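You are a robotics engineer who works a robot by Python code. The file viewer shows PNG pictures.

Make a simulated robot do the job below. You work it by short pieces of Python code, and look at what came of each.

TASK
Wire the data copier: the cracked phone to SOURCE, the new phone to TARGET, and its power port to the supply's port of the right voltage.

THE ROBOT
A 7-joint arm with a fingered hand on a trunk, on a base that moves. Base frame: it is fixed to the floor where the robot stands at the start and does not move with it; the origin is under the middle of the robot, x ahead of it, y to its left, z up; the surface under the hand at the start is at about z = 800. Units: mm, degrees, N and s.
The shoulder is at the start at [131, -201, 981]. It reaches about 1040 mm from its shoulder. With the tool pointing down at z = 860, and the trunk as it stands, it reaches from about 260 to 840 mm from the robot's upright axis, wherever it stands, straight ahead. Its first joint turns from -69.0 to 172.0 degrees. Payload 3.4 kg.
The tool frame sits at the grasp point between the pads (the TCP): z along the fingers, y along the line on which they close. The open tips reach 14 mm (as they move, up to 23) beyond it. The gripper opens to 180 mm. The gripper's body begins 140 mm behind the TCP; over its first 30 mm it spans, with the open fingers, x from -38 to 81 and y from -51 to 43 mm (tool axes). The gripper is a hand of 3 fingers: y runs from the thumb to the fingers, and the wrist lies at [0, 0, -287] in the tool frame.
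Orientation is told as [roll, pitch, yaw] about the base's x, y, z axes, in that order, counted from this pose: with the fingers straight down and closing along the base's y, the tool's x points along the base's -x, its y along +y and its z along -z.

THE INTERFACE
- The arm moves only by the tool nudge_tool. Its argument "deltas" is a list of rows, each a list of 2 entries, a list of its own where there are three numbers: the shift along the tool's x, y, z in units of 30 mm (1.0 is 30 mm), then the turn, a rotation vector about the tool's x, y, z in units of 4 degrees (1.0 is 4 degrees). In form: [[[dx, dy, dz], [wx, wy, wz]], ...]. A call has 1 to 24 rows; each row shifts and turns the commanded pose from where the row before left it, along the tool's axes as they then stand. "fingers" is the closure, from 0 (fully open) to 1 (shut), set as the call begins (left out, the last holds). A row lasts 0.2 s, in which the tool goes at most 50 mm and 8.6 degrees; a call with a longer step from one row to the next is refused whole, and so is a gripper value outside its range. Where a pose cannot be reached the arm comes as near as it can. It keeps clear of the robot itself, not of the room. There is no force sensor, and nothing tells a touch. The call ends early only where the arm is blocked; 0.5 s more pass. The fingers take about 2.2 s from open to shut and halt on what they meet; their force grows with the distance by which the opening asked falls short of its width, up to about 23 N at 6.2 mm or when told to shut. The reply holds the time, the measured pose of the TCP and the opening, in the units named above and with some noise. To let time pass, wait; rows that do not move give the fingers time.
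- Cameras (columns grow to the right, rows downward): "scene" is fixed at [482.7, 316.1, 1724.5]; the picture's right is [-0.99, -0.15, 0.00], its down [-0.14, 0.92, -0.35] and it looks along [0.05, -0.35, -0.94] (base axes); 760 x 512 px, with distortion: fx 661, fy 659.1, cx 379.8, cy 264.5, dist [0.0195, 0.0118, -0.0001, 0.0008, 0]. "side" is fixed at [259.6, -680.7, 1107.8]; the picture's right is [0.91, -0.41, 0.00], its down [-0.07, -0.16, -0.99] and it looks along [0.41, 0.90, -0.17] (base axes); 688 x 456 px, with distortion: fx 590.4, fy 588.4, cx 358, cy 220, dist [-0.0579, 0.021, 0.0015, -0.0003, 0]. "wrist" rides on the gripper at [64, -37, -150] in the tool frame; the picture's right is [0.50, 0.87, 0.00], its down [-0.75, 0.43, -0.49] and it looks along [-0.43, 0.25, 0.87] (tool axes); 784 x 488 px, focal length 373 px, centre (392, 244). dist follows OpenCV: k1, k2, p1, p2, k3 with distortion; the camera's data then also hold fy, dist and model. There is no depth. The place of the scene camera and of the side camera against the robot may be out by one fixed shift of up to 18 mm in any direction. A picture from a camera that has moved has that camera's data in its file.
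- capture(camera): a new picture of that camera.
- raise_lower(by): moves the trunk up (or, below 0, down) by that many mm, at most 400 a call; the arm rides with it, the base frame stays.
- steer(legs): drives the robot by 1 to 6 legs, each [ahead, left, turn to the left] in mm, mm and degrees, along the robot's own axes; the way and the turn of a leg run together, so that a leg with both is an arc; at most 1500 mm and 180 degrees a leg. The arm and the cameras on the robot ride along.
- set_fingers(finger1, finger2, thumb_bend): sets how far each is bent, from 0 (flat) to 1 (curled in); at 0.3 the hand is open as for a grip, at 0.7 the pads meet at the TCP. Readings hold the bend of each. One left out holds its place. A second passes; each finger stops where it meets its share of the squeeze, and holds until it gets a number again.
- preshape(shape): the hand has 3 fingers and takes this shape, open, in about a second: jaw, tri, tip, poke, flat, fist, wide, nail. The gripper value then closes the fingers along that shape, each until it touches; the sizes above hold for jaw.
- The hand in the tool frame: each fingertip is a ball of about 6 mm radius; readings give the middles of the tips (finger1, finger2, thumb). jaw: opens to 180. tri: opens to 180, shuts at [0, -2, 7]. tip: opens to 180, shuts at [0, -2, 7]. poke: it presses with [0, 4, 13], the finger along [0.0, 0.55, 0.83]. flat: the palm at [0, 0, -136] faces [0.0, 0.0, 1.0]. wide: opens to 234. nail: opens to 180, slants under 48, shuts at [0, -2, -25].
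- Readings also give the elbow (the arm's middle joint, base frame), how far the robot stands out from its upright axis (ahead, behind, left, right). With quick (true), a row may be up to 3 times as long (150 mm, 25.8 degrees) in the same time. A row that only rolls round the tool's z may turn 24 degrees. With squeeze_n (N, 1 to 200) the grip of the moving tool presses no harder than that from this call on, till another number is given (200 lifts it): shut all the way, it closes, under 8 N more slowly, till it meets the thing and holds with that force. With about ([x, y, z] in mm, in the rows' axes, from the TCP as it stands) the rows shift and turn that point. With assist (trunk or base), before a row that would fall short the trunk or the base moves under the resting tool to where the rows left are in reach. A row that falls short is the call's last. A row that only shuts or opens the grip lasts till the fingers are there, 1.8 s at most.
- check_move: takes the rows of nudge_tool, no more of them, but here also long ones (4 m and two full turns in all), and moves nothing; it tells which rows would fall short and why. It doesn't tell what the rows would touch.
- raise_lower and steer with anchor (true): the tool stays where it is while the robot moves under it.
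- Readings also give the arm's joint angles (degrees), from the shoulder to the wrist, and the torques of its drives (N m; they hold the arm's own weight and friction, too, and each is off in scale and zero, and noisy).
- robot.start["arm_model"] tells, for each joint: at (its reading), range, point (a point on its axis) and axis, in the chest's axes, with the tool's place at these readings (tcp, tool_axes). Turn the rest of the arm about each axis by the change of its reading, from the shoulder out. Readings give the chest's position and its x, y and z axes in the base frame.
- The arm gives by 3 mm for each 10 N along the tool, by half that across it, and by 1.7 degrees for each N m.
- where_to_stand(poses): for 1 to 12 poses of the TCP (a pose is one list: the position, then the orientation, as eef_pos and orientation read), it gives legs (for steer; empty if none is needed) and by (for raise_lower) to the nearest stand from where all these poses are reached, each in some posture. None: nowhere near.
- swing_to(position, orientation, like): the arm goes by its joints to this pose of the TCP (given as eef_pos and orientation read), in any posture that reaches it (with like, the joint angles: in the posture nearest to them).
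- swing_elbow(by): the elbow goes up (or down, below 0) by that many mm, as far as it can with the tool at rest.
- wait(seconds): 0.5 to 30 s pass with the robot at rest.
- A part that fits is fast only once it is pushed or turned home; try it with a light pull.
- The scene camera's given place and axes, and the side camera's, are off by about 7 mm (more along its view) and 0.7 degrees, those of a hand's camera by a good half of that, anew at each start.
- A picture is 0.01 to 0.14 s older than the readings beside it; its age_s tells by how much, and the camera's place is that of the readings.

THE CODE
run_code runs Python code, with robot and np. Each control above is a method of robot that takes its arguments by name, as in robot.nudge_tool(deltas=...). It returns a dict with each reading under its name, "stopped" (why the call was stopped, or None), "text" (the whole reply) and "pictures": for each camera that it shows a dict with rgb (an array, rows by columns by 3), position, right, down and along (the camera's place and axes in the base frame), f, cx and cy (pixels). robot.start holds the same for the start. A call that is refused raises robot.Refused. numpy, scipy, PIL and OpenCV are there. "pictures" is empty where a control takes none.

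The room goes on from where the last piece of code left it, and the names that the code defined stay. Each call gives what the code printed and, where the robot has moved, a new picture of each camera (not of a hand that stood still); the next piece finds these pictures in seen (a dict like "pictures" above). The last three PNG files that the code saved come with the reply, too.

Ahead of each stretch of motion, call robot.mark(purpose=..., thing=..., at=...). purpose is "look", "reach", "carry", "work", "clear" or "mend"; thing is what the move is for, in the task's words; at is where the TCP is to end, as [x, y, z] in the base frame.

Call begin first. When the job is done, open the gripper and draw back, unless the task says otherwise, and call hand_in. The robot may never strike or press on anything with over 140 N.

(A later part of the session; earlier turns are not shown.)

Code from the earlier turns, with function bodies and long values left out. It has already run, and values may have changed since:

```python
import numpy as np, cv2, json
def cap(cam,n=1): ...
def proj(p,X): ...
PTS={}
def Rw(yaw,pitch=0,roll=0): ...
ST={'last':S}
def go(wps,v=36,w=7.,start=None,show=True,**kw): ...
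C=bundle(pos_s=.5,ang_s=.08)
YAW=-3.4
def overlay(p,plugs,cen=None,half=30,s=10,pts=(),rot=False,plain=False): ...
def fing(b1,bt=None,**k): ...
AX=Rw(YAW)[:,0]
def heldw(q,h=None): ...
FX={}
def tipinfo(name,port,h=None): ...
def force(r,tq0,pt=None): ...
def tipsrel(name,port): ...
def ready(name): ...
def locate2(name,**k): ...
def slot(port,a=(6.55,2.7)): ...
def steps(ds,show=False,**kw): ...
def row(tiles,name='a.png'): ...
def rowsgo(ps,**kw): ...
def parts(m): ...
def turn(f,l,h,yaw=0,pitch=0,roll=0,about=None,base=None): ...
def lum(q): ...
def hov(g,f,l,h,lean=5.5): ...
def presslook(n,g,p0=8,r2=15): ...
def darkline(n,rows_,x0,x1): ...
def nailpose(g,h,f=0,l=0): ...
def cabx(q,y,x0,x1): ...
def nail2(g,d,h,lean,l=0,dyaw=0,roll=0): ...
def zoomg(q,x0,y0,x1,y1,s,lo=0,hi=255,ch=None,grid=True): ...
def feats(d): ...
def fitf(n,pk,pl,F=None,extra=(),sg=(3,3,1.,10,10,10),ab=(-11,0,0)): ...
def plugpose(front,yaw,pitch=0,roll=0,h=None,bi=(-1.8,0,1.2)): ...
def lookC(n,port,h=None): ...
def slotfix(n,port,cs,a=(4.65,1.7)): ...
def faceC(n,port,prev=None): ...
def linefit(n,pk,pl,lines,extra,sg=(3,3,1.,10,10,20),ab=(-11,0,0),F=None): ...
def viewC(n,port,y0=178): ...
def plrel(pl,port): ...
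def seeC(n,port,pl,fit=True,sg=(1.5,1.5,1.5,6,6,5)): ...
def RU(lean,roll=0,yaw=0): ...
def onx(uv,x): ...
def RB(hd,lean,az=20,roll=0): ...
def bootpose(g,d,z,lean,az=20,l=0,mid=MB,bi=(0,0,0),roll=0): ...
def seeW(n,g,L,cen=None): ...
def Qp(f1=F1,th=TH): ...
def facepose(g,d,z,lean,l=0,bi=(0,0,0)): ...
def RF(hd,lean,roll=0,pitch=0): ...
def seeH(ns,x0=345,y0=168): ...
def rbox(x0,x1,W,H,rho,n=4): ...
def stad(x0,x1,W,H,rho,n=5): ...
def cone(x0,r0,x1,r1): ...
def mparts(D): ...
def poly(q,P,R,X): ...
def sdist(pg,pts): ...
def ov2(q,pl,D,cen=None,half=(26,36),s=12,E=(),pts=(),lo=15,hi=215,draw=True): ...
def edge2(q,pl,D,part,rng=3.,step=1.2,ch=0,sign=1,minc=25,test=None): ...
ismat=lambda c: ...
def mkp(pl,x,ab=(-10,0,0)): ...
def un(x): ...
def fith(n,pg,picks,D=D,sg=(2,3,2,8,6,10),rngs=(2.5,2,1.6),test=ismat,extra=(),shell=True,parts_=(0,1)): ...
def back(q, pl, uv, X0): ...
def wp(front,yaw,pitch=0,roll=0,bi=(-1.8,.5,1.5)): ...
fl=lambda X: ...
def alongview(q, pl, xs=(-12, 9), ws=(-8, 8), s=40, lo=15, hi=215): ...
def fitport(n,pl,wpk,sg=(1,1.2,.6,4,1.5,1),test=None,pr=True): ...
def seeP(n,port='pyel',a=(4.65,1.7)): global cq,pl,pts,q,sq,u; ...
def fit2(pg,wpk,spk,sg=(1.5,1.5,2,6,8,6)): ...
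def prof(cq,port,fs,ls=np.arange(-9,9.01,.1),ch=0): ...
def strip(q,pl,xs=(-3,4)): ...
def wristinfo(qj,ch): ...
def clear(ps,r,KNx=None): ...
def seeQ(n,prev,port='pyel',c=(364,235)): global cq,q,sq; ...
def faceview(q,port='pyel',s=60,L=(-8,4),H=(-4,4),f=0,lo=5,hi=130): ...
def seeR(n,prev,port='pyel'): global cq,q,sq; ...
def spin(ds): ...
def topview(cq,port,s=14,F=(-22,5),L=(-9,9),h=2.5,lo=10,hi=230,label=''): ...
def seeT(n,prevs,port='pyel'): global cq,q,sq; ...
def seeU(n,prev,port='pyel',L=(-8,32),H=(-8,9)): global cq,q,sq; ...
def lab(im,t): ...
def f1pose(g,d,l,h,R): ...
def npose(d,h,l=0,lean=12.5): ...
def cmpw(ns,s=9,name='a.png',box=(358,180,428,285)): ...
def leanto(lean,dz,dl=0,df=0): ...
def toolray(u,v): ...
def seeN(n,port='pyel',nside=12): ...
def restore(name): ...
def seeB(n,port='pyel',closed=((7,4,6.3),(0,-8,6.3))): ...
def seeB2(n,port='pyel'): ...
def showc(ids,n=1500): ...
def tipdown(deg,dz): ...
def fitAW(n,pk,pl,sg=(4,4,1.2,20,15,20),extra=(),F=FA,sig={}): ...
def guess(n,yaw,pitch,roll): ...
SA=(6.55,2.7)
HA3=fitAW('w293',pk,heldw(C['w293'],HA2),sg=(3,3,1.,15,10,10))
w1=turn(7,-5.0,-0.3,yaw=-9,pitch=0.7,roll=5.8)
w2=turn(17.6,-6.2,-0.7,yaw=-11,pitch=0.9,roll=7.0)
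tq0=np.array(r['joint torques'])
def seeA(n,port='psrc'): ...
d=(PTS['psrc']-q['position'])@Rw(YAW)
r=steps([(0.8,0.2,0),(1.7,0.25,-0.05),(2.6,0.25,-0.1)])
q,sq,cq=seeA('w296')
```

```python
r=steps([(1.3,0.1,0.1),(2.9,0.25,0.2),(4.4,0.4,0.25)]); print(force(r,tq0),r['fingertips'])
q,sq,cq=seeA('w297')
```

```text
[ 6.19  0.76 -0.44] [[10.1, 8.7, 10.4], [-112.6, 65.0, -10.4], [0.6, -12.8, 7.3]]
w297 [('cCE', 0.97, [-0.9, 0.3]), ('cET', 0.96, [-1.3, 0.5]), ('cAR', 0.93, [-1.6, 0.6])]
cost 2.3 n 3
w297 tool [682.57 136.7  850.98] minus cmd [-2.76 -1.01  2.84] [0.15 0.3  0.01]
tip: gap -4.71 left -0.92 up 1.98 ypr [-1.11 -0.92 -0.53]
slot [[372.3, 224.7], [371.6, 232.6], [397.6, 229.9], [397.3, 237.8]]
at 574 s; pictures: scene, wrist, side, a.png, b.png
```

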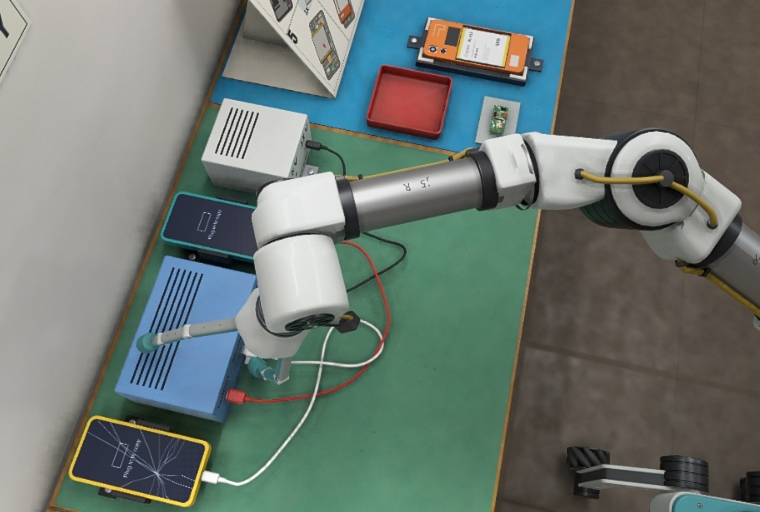

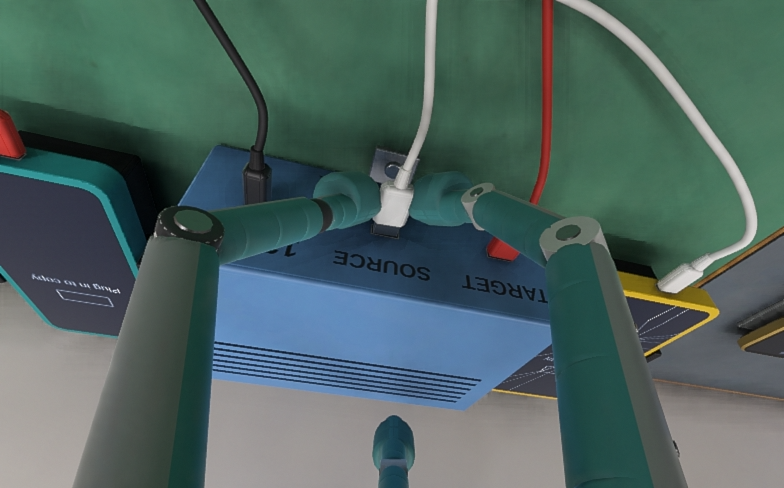

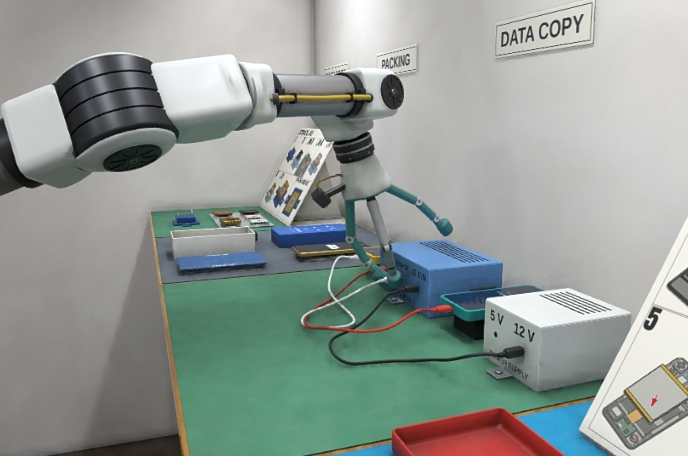

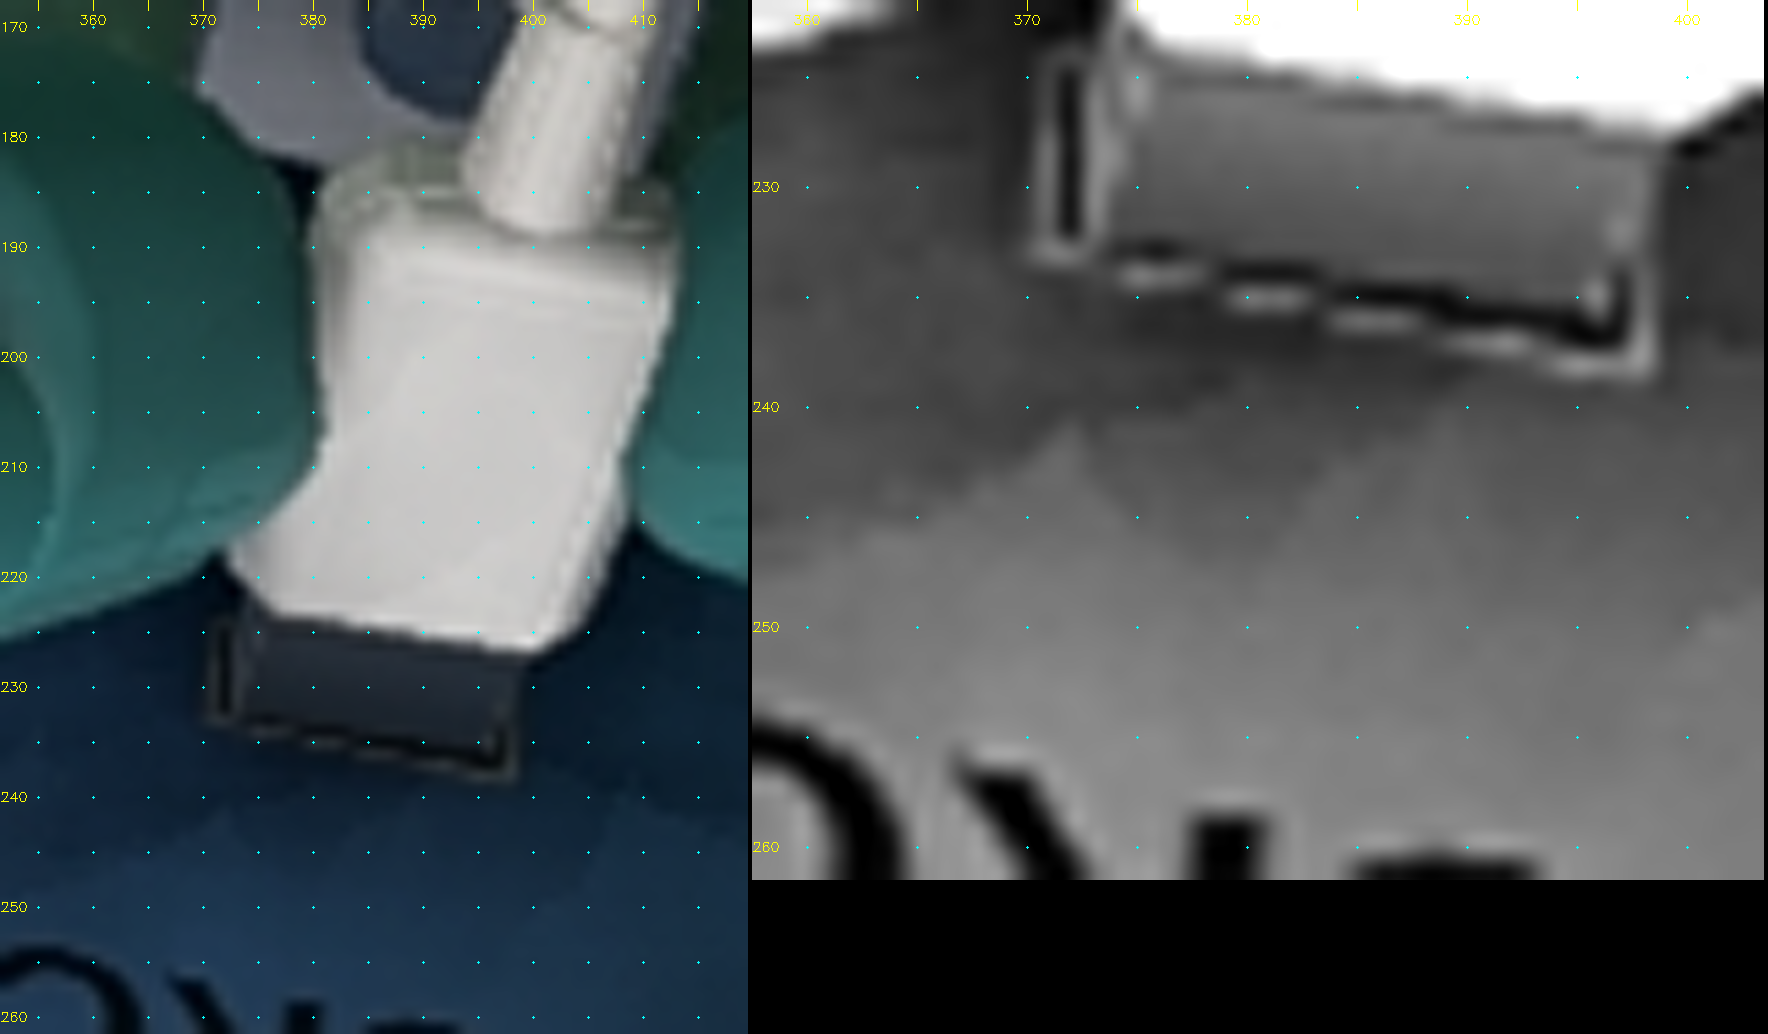

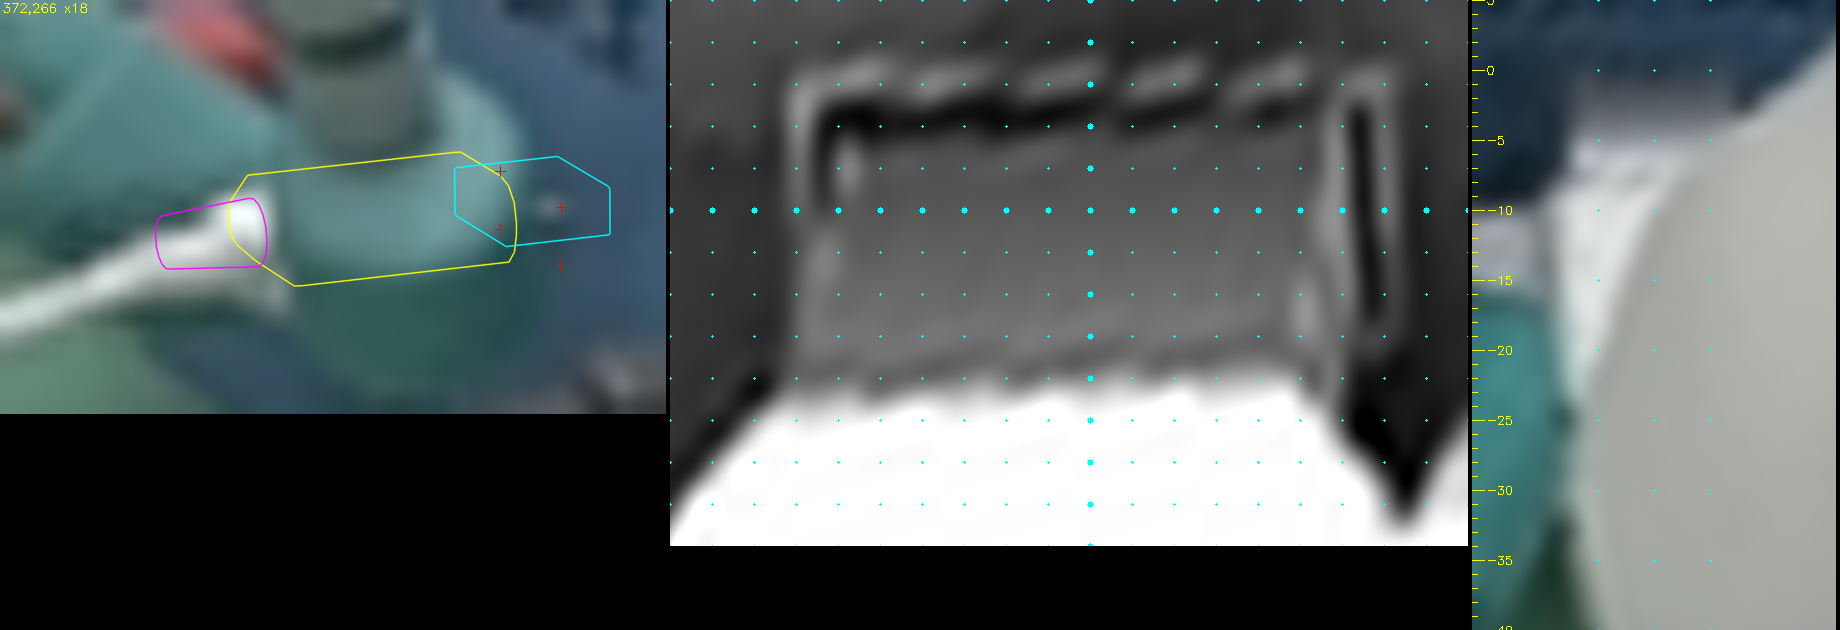

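```python
a=PTS['psrc']-AX*19
r=rowsgo([turn(1.0,0.6,-0.7,0,0,0.7,about=a),turn(2.6,1.1,-1.2,0,0,1.4,about=a),turn(4.2,1.3,-1.3,0,0,2,about=a)]); print(force(r,tq0),r['fingertips'])
def seeA(n,port='psrc',c=(386,205)):
    locate2(n); q=C[n]; FX[n,'side']=cap('side',12); sq,cq=ready(n); T=tipsrel(n,port); pts=slot(port,SA)
    u=proj(sq,PTS[port])[0].astype(int)
    row([zoomg(q,c[0]-38,c[1]-48,c[0]+38,c[1]+46,10,10,240),zoomg(sq,u[0]-30,u[1]-12,u[0]+8,u[1]+14,20,20,230),topview(cq,port,s=16,F=(-44,5),L=(-13,13))])
    row([faceview(lum(q),port,s=42,L=(-10,10),H=(-8,5),lo=0,hi=255)],'b.png')
    print('slot',proj(q,pts).round(1).tolist())
    return q,sq,cq
q,sq,cq=seeA('w298')
row([lab(faceview(lum(C[n]),'ptgt',s=30,L=(-10,10),H=(-8,5),lo=0,hi=255),n) for n in ('w108','w109','w110')],'c.png')
```

```text
[ 4.91  1.94 -0.36] [[8.6, 8.2, 9.6], [-112.6, 65.0, -10.4], [-0.6, -12.8, 7.0]]
w298 [('cCE', 0.97, [-1.2, 1.2]), ('cET', 0.96, [-1.4, 1.5]), ('cAR', 0.93, [-1.6, 1.6])]
cost 3.7 n 3
w298 tool [686.17 137.44 849.11] minus cmd [-3.41 -1.05  2.25] [-0.05  0.37 -0.09]
tips rel port [[-16.9, 11.6, -1.7], [-14.2, -11.3, -0.0]]
slot [[371.0, 222.4], [370.6, 230.5], [396.9, 227.2], [396.9, 235.2]]
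at 575 s; pictures: scene, wrist, side, a.png, b.png, c.png
```

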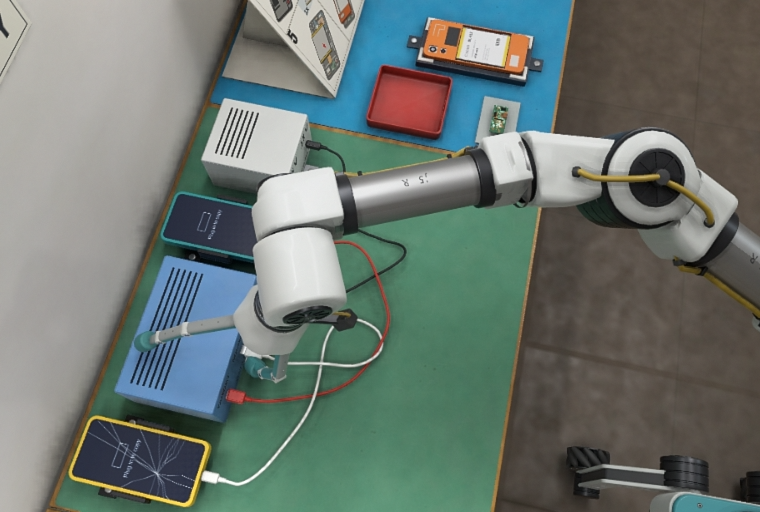

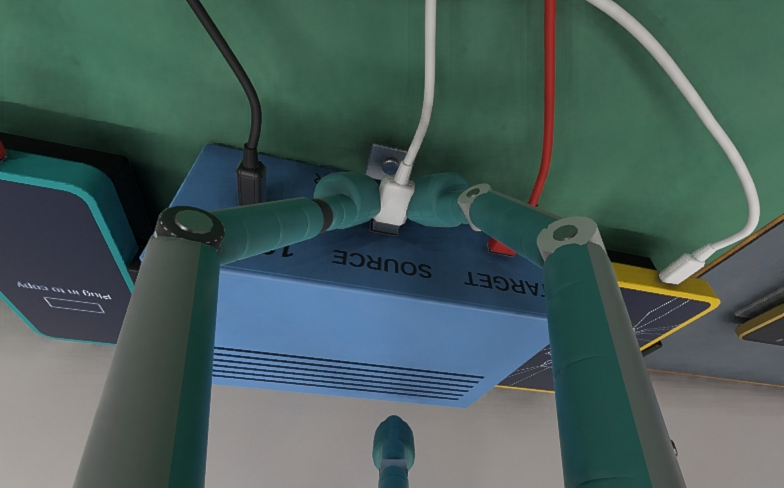

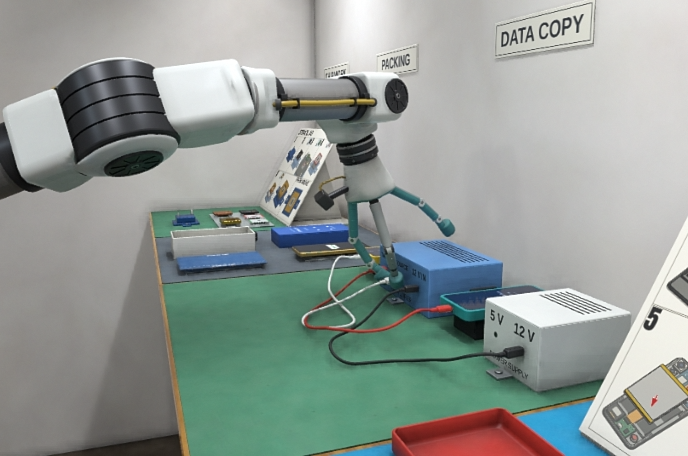

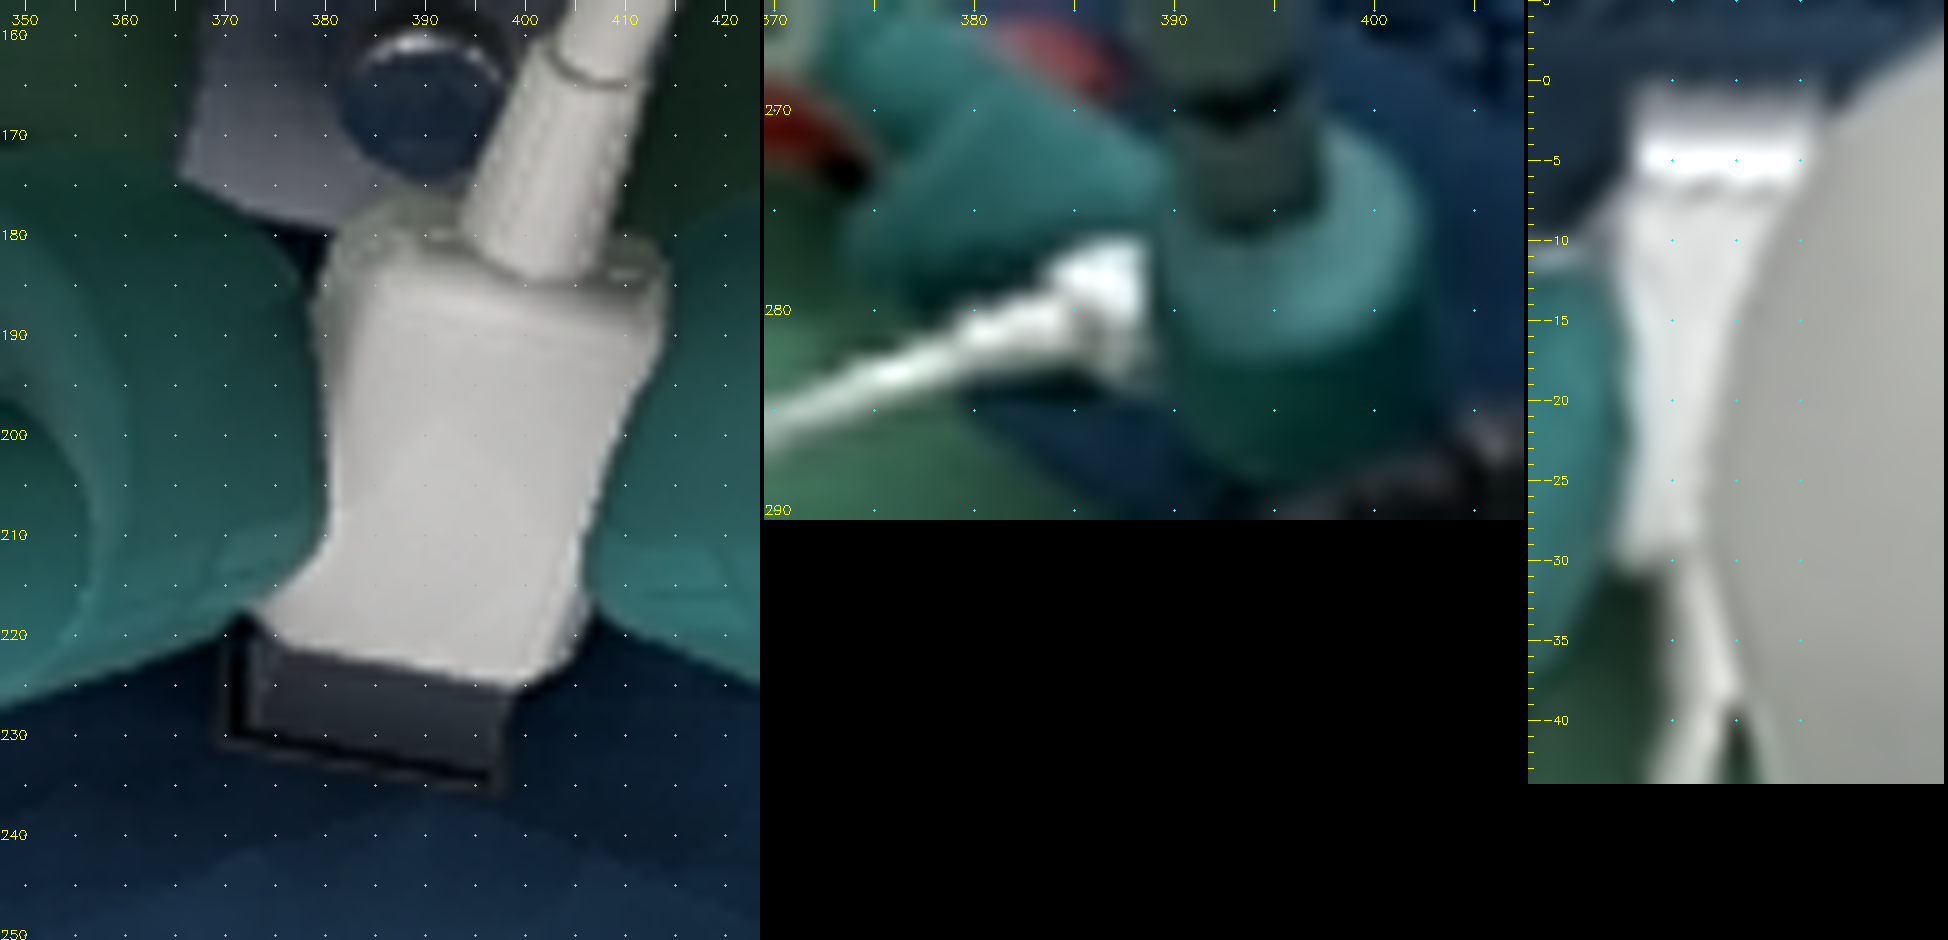

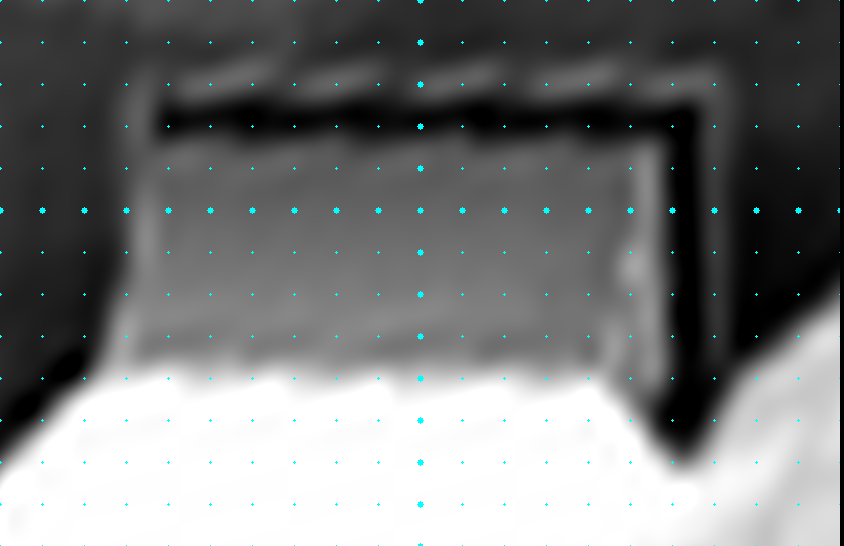

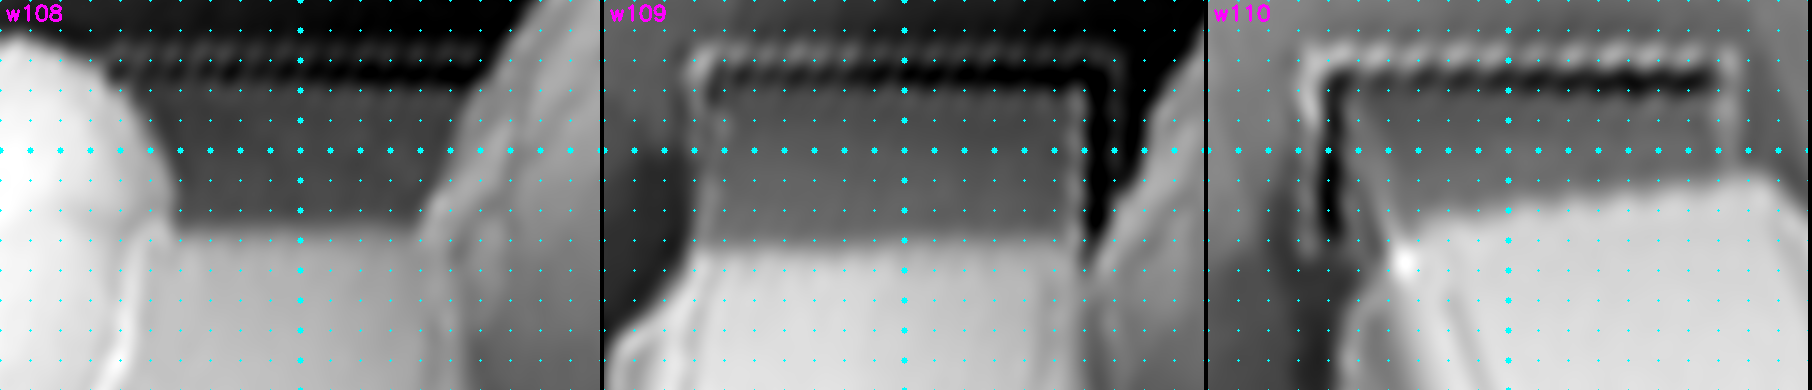

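```python
r=fing(0.718,0.684); print(force(r,tq0))
q,sq,cq=seeA('w299')
```

```text
bend [0.67, 0.0, 0.69] tips [[8.9, 9.2, 9.4], [-0.1, -11.1, 8.1]] centres 22.24 tq [28.17, -3.16, 8.46, -4.9, 0.76, -1.73, -0.05] None
[ 4.65  3.05 -0.13]
w299 [('cCE', 0.97, [-0.0, 1.4]), ('cET', 0.96, [-0.4, 1.5]), ('cAR', 0.93, [-0.6, 1.6])]
cost 1.7 n 3
w299 tool [686.75 136.69 848.93] minus cmd [-2.83 -1.8   2.07] [-0.12  0.32 -0.21]
tips rel port [[-16.4, 11.9, -1.6], [-13.3, -10.1, -1.1]]
slot [[372.8, 222.1], [372.4, 230.1], [398.7, 226.8], [398.8, 234.9]]
at 576 s; pictures: scene, wrist, side, a.png, b.png
```

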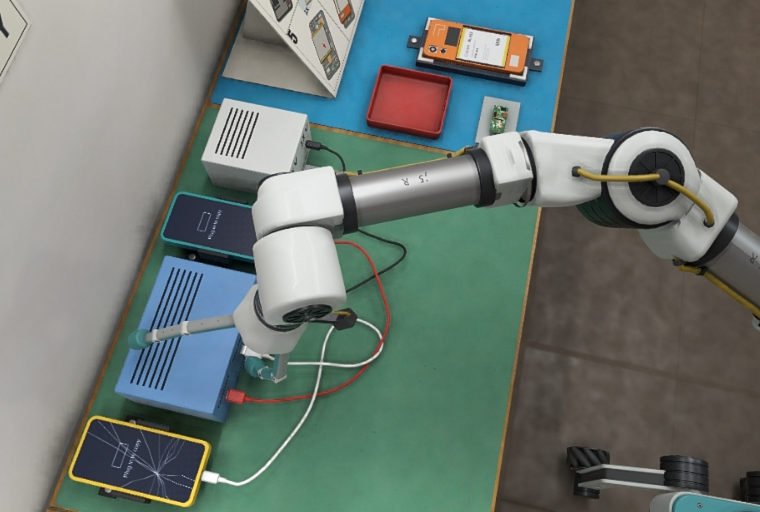

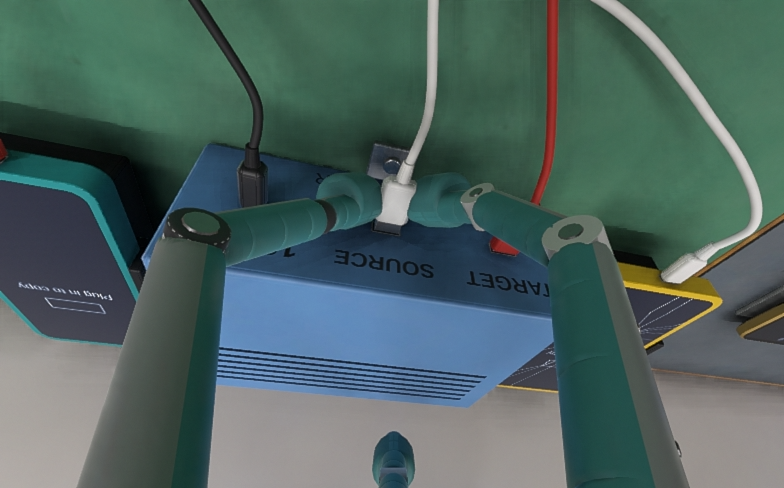

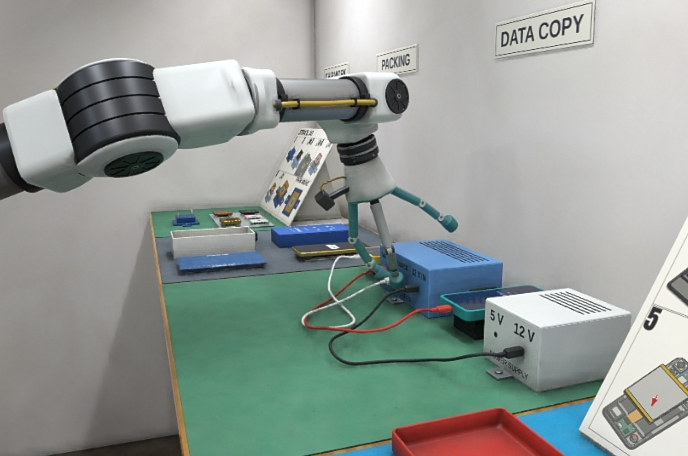

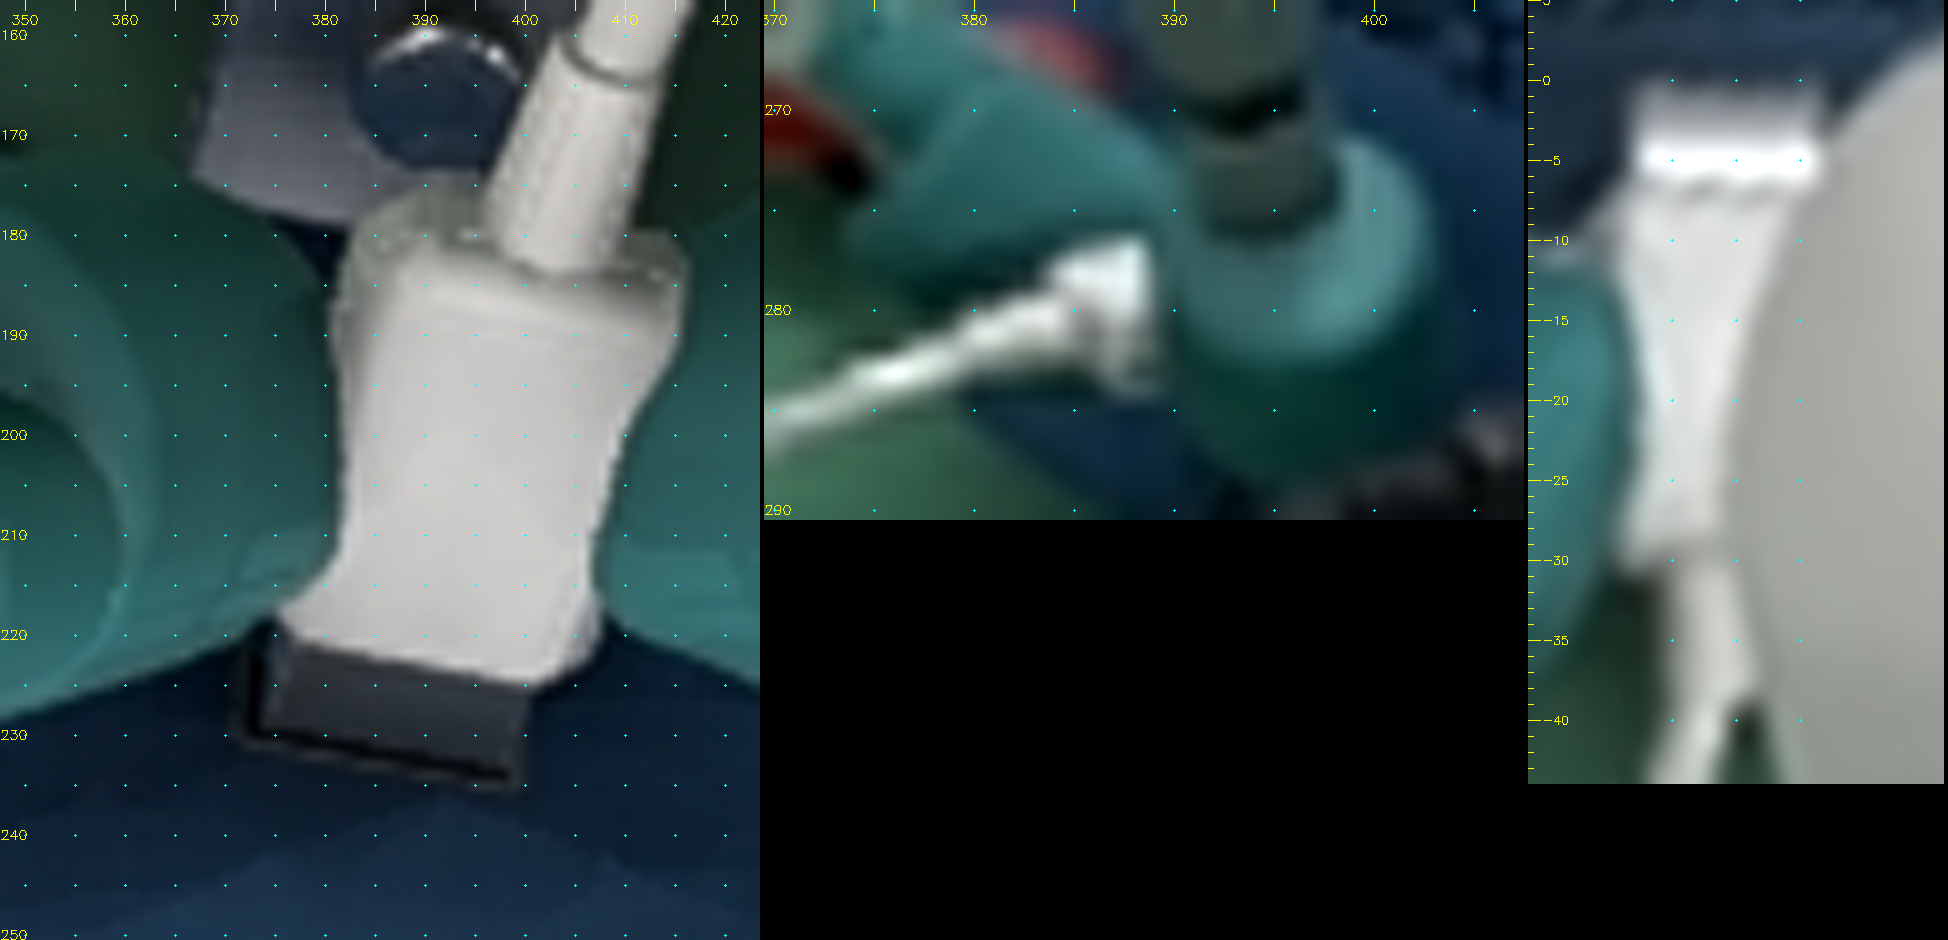

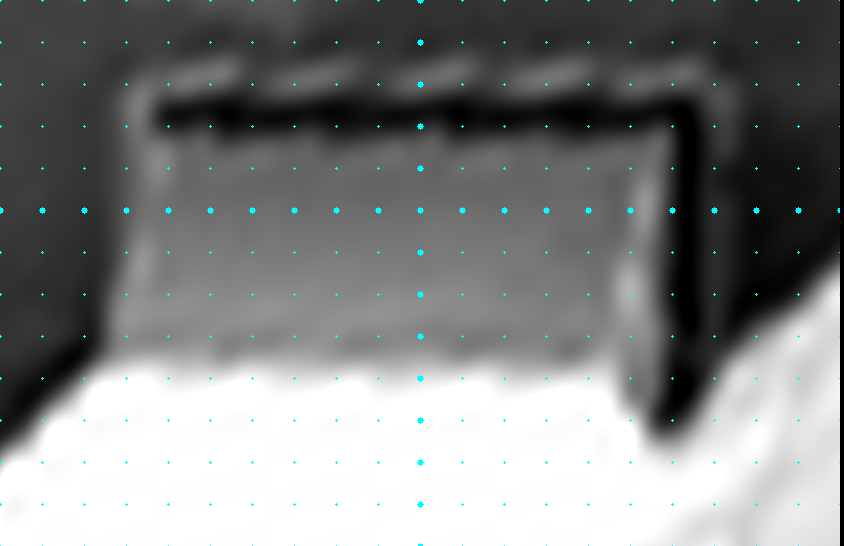

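```python
import inspect
import linecache
ks=sorted([k for k in linecache.cache if k.startswith('code')],key=lambda s:int(s[4:]))
print(ks[-1])
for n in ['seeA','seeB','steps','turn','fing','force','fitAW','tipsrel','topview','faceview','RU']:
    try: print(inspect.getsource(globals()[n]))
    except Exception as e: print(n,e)
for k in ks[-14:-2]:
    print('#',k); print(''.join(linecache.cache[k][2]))
```

```text
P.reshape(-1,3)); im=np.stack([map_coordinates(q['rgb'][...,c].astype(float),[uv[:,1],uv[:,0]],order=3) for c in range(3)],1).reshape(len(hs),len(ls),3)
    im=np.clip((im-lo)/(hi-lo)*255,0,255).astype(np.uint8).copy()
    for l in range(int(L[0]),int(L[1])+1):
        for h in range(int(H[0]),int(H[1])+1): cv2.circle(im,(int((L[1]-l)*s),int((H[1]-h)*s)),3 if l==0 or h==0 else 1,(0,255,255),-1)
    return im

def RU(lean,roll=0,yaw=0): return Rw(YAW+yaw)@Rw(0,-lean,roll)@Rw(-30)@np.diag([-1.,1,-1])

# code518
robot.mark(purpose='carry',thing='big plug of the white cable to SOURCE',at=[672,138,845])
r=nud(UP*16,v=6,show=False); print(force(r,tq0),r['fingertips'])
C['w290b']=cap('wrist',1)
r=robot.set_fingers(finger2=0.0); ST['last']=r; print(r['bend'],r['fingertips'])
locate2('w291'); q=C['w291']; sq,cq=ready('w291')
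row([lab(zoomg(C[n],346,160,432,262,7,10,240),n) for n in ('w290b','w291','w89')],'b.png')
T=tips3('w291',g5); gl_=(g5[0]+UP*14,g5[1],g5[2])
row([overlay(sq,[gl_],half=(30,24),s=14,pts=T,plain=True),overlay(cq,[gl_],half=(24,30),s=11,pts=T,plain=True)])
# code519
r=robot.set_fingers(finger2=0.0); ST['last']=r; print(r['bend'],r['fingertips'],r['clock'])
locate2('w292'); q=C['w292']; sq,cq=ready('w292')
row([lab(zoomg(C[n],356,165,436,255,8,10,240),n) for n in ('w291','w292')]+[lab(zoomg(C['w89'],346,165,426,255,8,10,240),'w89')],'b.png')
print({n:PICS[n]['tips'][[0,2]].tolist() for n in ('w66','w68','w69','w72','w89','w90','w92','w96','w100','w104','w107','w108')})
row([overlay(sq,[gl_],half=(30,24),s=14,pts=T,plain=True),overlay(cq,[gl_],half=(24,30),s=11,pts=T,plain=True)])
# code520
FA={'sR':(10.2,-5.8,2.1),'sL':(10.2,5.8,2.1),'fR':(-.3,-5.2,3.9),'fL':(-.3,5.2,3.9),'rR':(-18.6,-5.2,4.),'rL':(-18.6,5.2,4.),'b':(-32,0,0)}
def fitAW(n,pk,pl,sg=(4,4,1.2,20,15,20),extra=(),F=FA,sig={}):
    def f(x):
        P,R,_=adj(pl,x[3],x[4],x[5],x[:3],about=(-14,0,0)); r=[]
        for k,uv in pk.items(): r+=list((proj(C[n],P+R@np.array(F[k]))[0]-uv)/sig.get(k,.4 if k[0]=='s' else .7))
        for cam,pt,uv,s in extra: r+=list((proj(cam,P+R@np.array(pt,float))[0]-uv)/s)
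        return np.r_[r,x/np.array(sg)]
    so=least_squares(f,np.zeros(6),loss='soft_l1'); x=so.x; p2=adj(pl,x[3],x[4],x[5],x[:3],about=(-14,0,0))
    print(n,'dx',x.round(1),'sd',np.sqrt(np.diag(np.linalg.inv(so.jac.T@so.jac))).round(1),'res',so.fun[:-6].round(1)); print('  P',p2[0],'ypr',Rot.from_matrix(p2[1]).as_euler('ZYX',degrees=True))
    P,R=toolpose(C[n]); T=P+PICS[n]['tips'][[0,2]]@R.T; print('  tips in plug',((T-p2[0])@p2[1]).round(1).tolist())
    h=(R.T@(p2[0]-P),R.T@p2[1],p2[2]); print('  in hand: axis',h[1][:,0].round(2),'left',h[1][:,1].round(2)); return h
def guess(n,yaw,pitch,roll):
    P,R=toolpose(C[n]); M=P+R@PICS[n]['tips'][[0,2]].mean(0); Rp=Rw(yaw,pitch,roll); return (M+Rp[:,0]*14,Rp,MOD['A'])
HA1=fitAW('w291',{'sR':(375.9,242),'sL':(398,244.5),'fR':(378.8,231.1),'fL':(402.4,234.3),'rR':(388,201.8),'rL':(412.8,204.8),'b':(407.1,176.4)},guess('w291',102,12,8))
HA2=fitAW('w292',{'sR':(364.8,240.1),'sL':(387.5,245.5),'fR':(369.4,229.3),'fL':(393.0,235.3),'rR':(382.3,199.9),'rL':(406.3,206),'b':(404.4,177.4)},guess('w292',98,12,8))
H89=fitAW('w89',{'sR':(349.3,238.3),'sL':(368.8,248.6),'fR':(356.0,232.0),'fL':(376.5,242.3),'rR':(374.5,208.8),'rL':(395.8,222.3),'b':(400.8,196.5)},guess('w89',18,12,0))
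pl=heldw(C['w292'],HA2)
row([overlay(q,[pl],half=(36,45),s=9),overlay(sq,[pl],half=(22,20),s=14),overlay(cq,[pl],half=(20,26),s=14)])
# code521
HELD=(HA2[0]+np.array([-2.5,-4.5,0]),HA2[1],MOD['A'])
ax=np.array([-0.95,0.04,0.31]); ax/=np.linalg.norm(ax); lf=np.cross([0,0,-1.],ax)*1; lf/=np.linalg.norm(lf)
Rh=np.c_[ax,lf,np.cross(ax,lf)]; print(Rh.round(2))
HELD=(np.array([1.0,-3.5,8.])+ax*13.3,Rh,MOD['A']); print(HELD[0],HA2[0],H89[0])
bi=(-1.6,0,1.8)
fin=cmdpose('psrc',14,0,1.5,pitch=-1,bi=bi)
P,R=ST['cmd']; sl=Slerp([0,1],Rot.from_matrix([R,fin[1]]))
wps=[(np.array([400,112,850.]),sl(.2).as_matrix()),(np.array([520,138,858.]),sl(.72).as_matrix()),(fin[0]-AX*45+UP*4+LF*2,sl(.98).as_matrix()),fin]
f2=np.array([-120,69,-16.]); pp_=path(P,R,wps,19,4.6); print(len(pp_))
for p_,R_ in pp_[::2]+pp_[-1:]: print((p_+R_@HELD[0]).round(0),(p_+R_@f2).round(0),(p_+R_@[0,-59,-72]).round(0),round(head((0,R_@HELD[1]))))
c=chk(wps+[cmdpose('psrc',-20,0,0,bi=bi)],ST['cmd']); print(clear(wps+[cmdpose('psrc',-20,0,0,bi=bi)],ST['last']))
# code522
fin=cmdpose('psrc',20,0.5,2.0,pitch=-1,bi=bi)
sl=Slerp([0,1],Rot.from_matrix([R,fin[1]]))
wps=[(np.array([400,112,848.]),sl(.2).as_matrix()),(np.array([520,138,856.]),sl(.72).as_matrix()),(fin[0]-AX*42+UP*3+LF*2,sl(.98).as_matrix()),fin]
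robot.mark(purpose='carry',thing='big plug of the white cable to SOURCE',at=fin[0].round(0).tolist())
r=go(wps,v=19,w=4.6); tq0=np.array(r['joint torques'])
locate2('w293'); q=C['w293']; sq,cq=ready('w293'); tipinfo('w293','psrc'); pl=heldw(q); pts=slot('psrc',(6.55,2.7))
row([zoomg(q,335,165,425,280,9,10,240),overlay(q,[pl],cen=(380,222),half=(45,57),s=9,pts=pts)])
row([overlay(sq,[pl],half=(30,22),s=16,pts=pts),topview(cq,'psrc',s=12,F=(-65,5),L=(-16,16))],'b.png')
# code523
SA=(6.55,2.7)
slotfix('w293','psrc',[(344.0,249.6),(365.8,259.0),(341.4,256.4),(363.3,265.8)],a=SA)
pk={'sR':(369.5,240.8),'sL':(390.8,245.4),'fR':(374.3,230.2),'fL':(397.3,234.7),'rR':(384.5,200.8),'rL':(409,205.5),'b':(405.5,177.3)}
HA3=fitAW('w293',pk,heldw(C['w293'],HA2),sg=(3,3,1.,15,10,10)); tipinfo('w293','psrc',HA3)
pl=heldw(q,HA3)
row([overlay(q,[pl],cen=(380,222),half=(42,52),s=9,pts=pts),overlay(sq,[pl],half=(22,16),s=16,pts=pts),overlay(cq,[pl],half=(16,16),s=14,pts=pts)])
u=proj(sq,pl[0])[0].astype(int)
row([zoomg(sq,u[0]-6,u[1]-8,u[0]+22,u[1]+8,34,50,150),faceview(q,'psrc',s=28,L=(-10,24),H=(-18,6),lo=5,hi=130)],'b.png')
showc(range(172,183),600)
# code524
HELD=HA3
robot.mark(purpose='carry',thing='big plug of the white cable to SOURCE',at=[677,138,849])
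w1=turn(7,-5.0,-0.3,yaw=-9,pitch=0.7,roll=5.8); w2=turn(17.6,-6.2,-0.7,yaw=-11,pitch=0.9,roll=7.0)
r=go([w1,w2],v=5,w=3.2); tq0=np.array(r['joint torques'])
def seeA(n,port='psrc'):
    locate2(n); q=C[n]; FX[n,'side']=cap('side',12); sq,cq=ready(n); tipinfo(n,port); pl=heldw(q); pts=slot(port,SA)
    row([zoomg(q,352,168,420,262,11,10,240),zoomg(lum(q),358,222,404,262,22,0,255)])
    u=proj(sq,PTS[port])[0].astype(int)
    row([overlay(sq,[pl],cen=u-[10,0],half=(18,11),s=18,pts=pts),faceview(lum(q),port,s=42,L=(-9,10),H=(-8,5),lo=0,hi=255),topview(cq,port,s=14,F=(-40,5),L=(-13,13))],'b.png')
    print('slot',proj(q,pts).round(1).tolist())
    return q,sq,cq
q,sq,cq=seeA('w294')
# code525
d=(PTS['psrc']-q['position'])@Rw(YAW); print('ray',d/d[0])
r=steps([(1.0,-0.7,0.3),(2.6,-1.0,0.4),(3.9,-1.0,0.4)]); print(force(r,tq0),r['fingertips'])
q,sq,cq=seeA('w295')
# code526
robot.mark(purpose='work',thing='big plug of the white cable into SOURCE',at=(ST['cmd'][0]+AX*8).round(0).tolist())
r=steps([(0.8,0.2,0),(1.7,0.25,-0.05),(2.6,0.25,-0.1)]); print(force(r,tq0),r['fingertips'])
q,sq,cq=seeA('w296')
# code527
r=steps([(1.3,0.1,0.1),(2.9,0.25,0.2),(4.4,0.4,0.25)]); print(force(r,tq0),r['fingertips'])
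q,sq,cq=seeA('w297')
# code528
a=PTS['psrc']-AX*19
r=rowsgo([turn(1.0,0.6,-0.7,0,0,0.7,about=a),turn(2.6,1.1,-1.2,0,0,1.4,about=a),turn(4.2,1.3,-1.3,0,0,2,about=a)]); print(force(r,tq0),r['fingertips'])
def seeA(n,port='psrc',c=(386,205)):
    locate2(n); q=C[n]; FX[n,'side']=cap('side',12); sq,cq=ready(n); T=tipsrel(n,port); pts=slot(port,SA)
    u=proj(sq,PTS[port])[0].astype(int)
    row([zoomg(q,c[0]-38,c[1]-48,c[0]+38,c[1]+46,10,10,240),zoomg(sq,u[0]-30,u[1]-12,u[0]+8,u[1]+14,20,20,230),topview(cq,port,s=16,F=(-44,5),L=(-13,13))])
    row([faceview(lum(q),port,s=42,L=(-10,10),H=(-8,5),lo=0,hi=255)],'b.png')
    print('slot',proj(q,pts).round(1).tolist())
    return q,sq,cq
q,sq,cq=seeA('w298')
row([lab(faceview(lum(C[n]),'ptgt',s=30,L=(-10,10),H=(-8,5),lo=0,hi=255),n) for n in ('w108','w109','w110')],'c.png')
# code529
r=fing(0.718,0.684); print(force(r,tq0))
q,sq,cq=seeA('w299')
at 576 s; pictures: none, as the robot has not moved
```

```python
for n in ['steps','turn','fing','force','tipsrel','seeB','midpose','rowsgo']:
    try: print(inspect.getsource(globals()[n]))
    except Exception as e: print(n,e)
q,sq,cq=seeA('w300')
print(force(ST['last'],tq0))
row([lab(zoomg(C[n],348,150,430,255,7,10,240),n) for n in ('w108','w109','w110','w300')],'c.png')
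```

```text
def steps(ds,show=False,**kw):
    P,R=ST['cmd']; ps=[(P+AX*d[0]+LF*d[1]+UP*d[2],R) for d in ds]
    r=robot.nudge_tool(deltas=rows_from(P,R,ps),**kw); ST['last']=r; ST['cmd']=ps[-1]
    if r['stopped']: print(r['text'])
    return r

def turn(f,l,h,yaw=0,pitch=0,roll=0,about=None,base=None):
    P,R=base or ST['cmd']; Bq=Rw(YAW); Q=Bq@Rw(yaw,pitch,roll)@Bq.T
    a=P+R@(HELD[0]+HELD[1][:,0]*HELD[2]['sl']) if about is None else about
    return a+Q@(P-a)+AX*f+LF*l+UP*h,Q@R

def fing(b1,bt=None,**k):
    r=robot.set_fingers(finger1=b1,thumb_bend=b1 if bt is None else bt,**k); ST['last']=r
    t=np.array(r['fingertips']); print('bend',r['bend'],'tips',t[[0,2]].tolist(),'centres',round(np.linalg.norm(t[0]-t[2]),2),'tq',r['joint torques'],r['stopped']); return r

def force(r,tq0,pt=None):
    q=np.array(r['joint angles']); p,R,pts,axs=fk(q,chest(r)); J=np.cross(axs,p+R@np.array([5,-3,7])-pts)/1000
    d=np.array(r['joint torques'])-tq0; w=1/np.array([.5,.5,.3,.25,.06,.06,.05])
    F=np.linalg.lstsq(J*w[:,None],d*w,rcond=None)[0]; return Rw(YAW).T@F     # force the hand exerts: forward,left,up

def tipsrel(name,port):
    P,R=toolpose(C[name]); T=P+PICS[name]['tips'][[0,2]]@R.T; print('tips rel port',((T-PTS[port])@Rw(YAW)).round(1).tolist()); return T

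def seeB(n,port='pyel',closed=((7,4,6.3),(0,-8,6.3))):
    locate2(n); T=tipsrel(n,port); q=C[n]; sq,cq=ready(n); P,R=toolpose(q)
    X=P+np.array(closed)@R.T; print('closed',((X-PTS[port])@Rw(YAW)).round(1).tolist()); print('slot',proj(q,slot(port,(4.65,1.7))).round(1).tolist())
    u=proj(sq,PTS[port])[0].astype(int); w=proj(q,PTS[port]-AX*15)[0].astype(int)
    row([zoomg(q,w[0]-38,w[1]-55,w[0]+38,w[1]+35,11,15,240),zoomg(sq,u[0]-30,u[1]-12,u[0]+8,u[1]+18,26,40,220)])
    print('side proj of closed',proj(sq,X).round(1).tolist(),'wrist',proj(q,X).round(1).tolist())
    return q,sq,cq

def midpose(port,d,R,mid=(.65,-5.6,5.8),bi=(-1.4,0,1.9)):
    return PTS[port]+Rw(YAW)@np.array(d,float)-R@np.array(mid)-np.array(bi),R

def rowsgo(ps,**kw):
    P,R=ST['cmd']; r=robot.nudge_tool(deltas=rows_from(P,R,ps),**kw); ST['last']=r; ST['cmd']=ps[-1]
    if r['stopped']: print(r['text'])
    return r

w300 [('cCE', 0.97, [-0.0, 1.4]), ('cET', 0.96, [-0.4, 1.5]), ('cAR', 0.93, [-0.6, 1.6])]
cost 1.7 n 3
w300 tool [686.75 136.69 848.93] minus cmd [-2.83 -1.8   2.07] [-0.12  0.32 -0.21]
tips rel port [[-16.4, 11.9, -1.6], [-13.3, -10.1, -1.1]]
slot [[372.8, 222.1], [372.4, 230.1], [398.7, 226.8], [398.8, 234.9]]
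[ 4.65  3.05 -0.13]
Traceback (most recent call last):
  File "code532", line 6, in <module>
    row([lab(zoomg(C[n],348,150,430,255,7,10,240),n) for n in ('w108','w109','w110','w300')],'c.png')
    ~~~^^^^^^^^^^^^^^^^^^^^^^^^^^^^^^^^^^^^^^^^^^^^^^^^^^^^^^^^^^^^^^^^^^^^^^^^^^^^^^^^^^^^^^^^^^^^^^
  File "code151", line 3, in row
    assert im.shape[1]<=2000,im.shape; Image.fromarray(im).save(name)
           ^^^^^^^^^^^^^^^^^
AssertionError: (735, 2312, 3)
at 576 s; pictures: a.png, b.png
```

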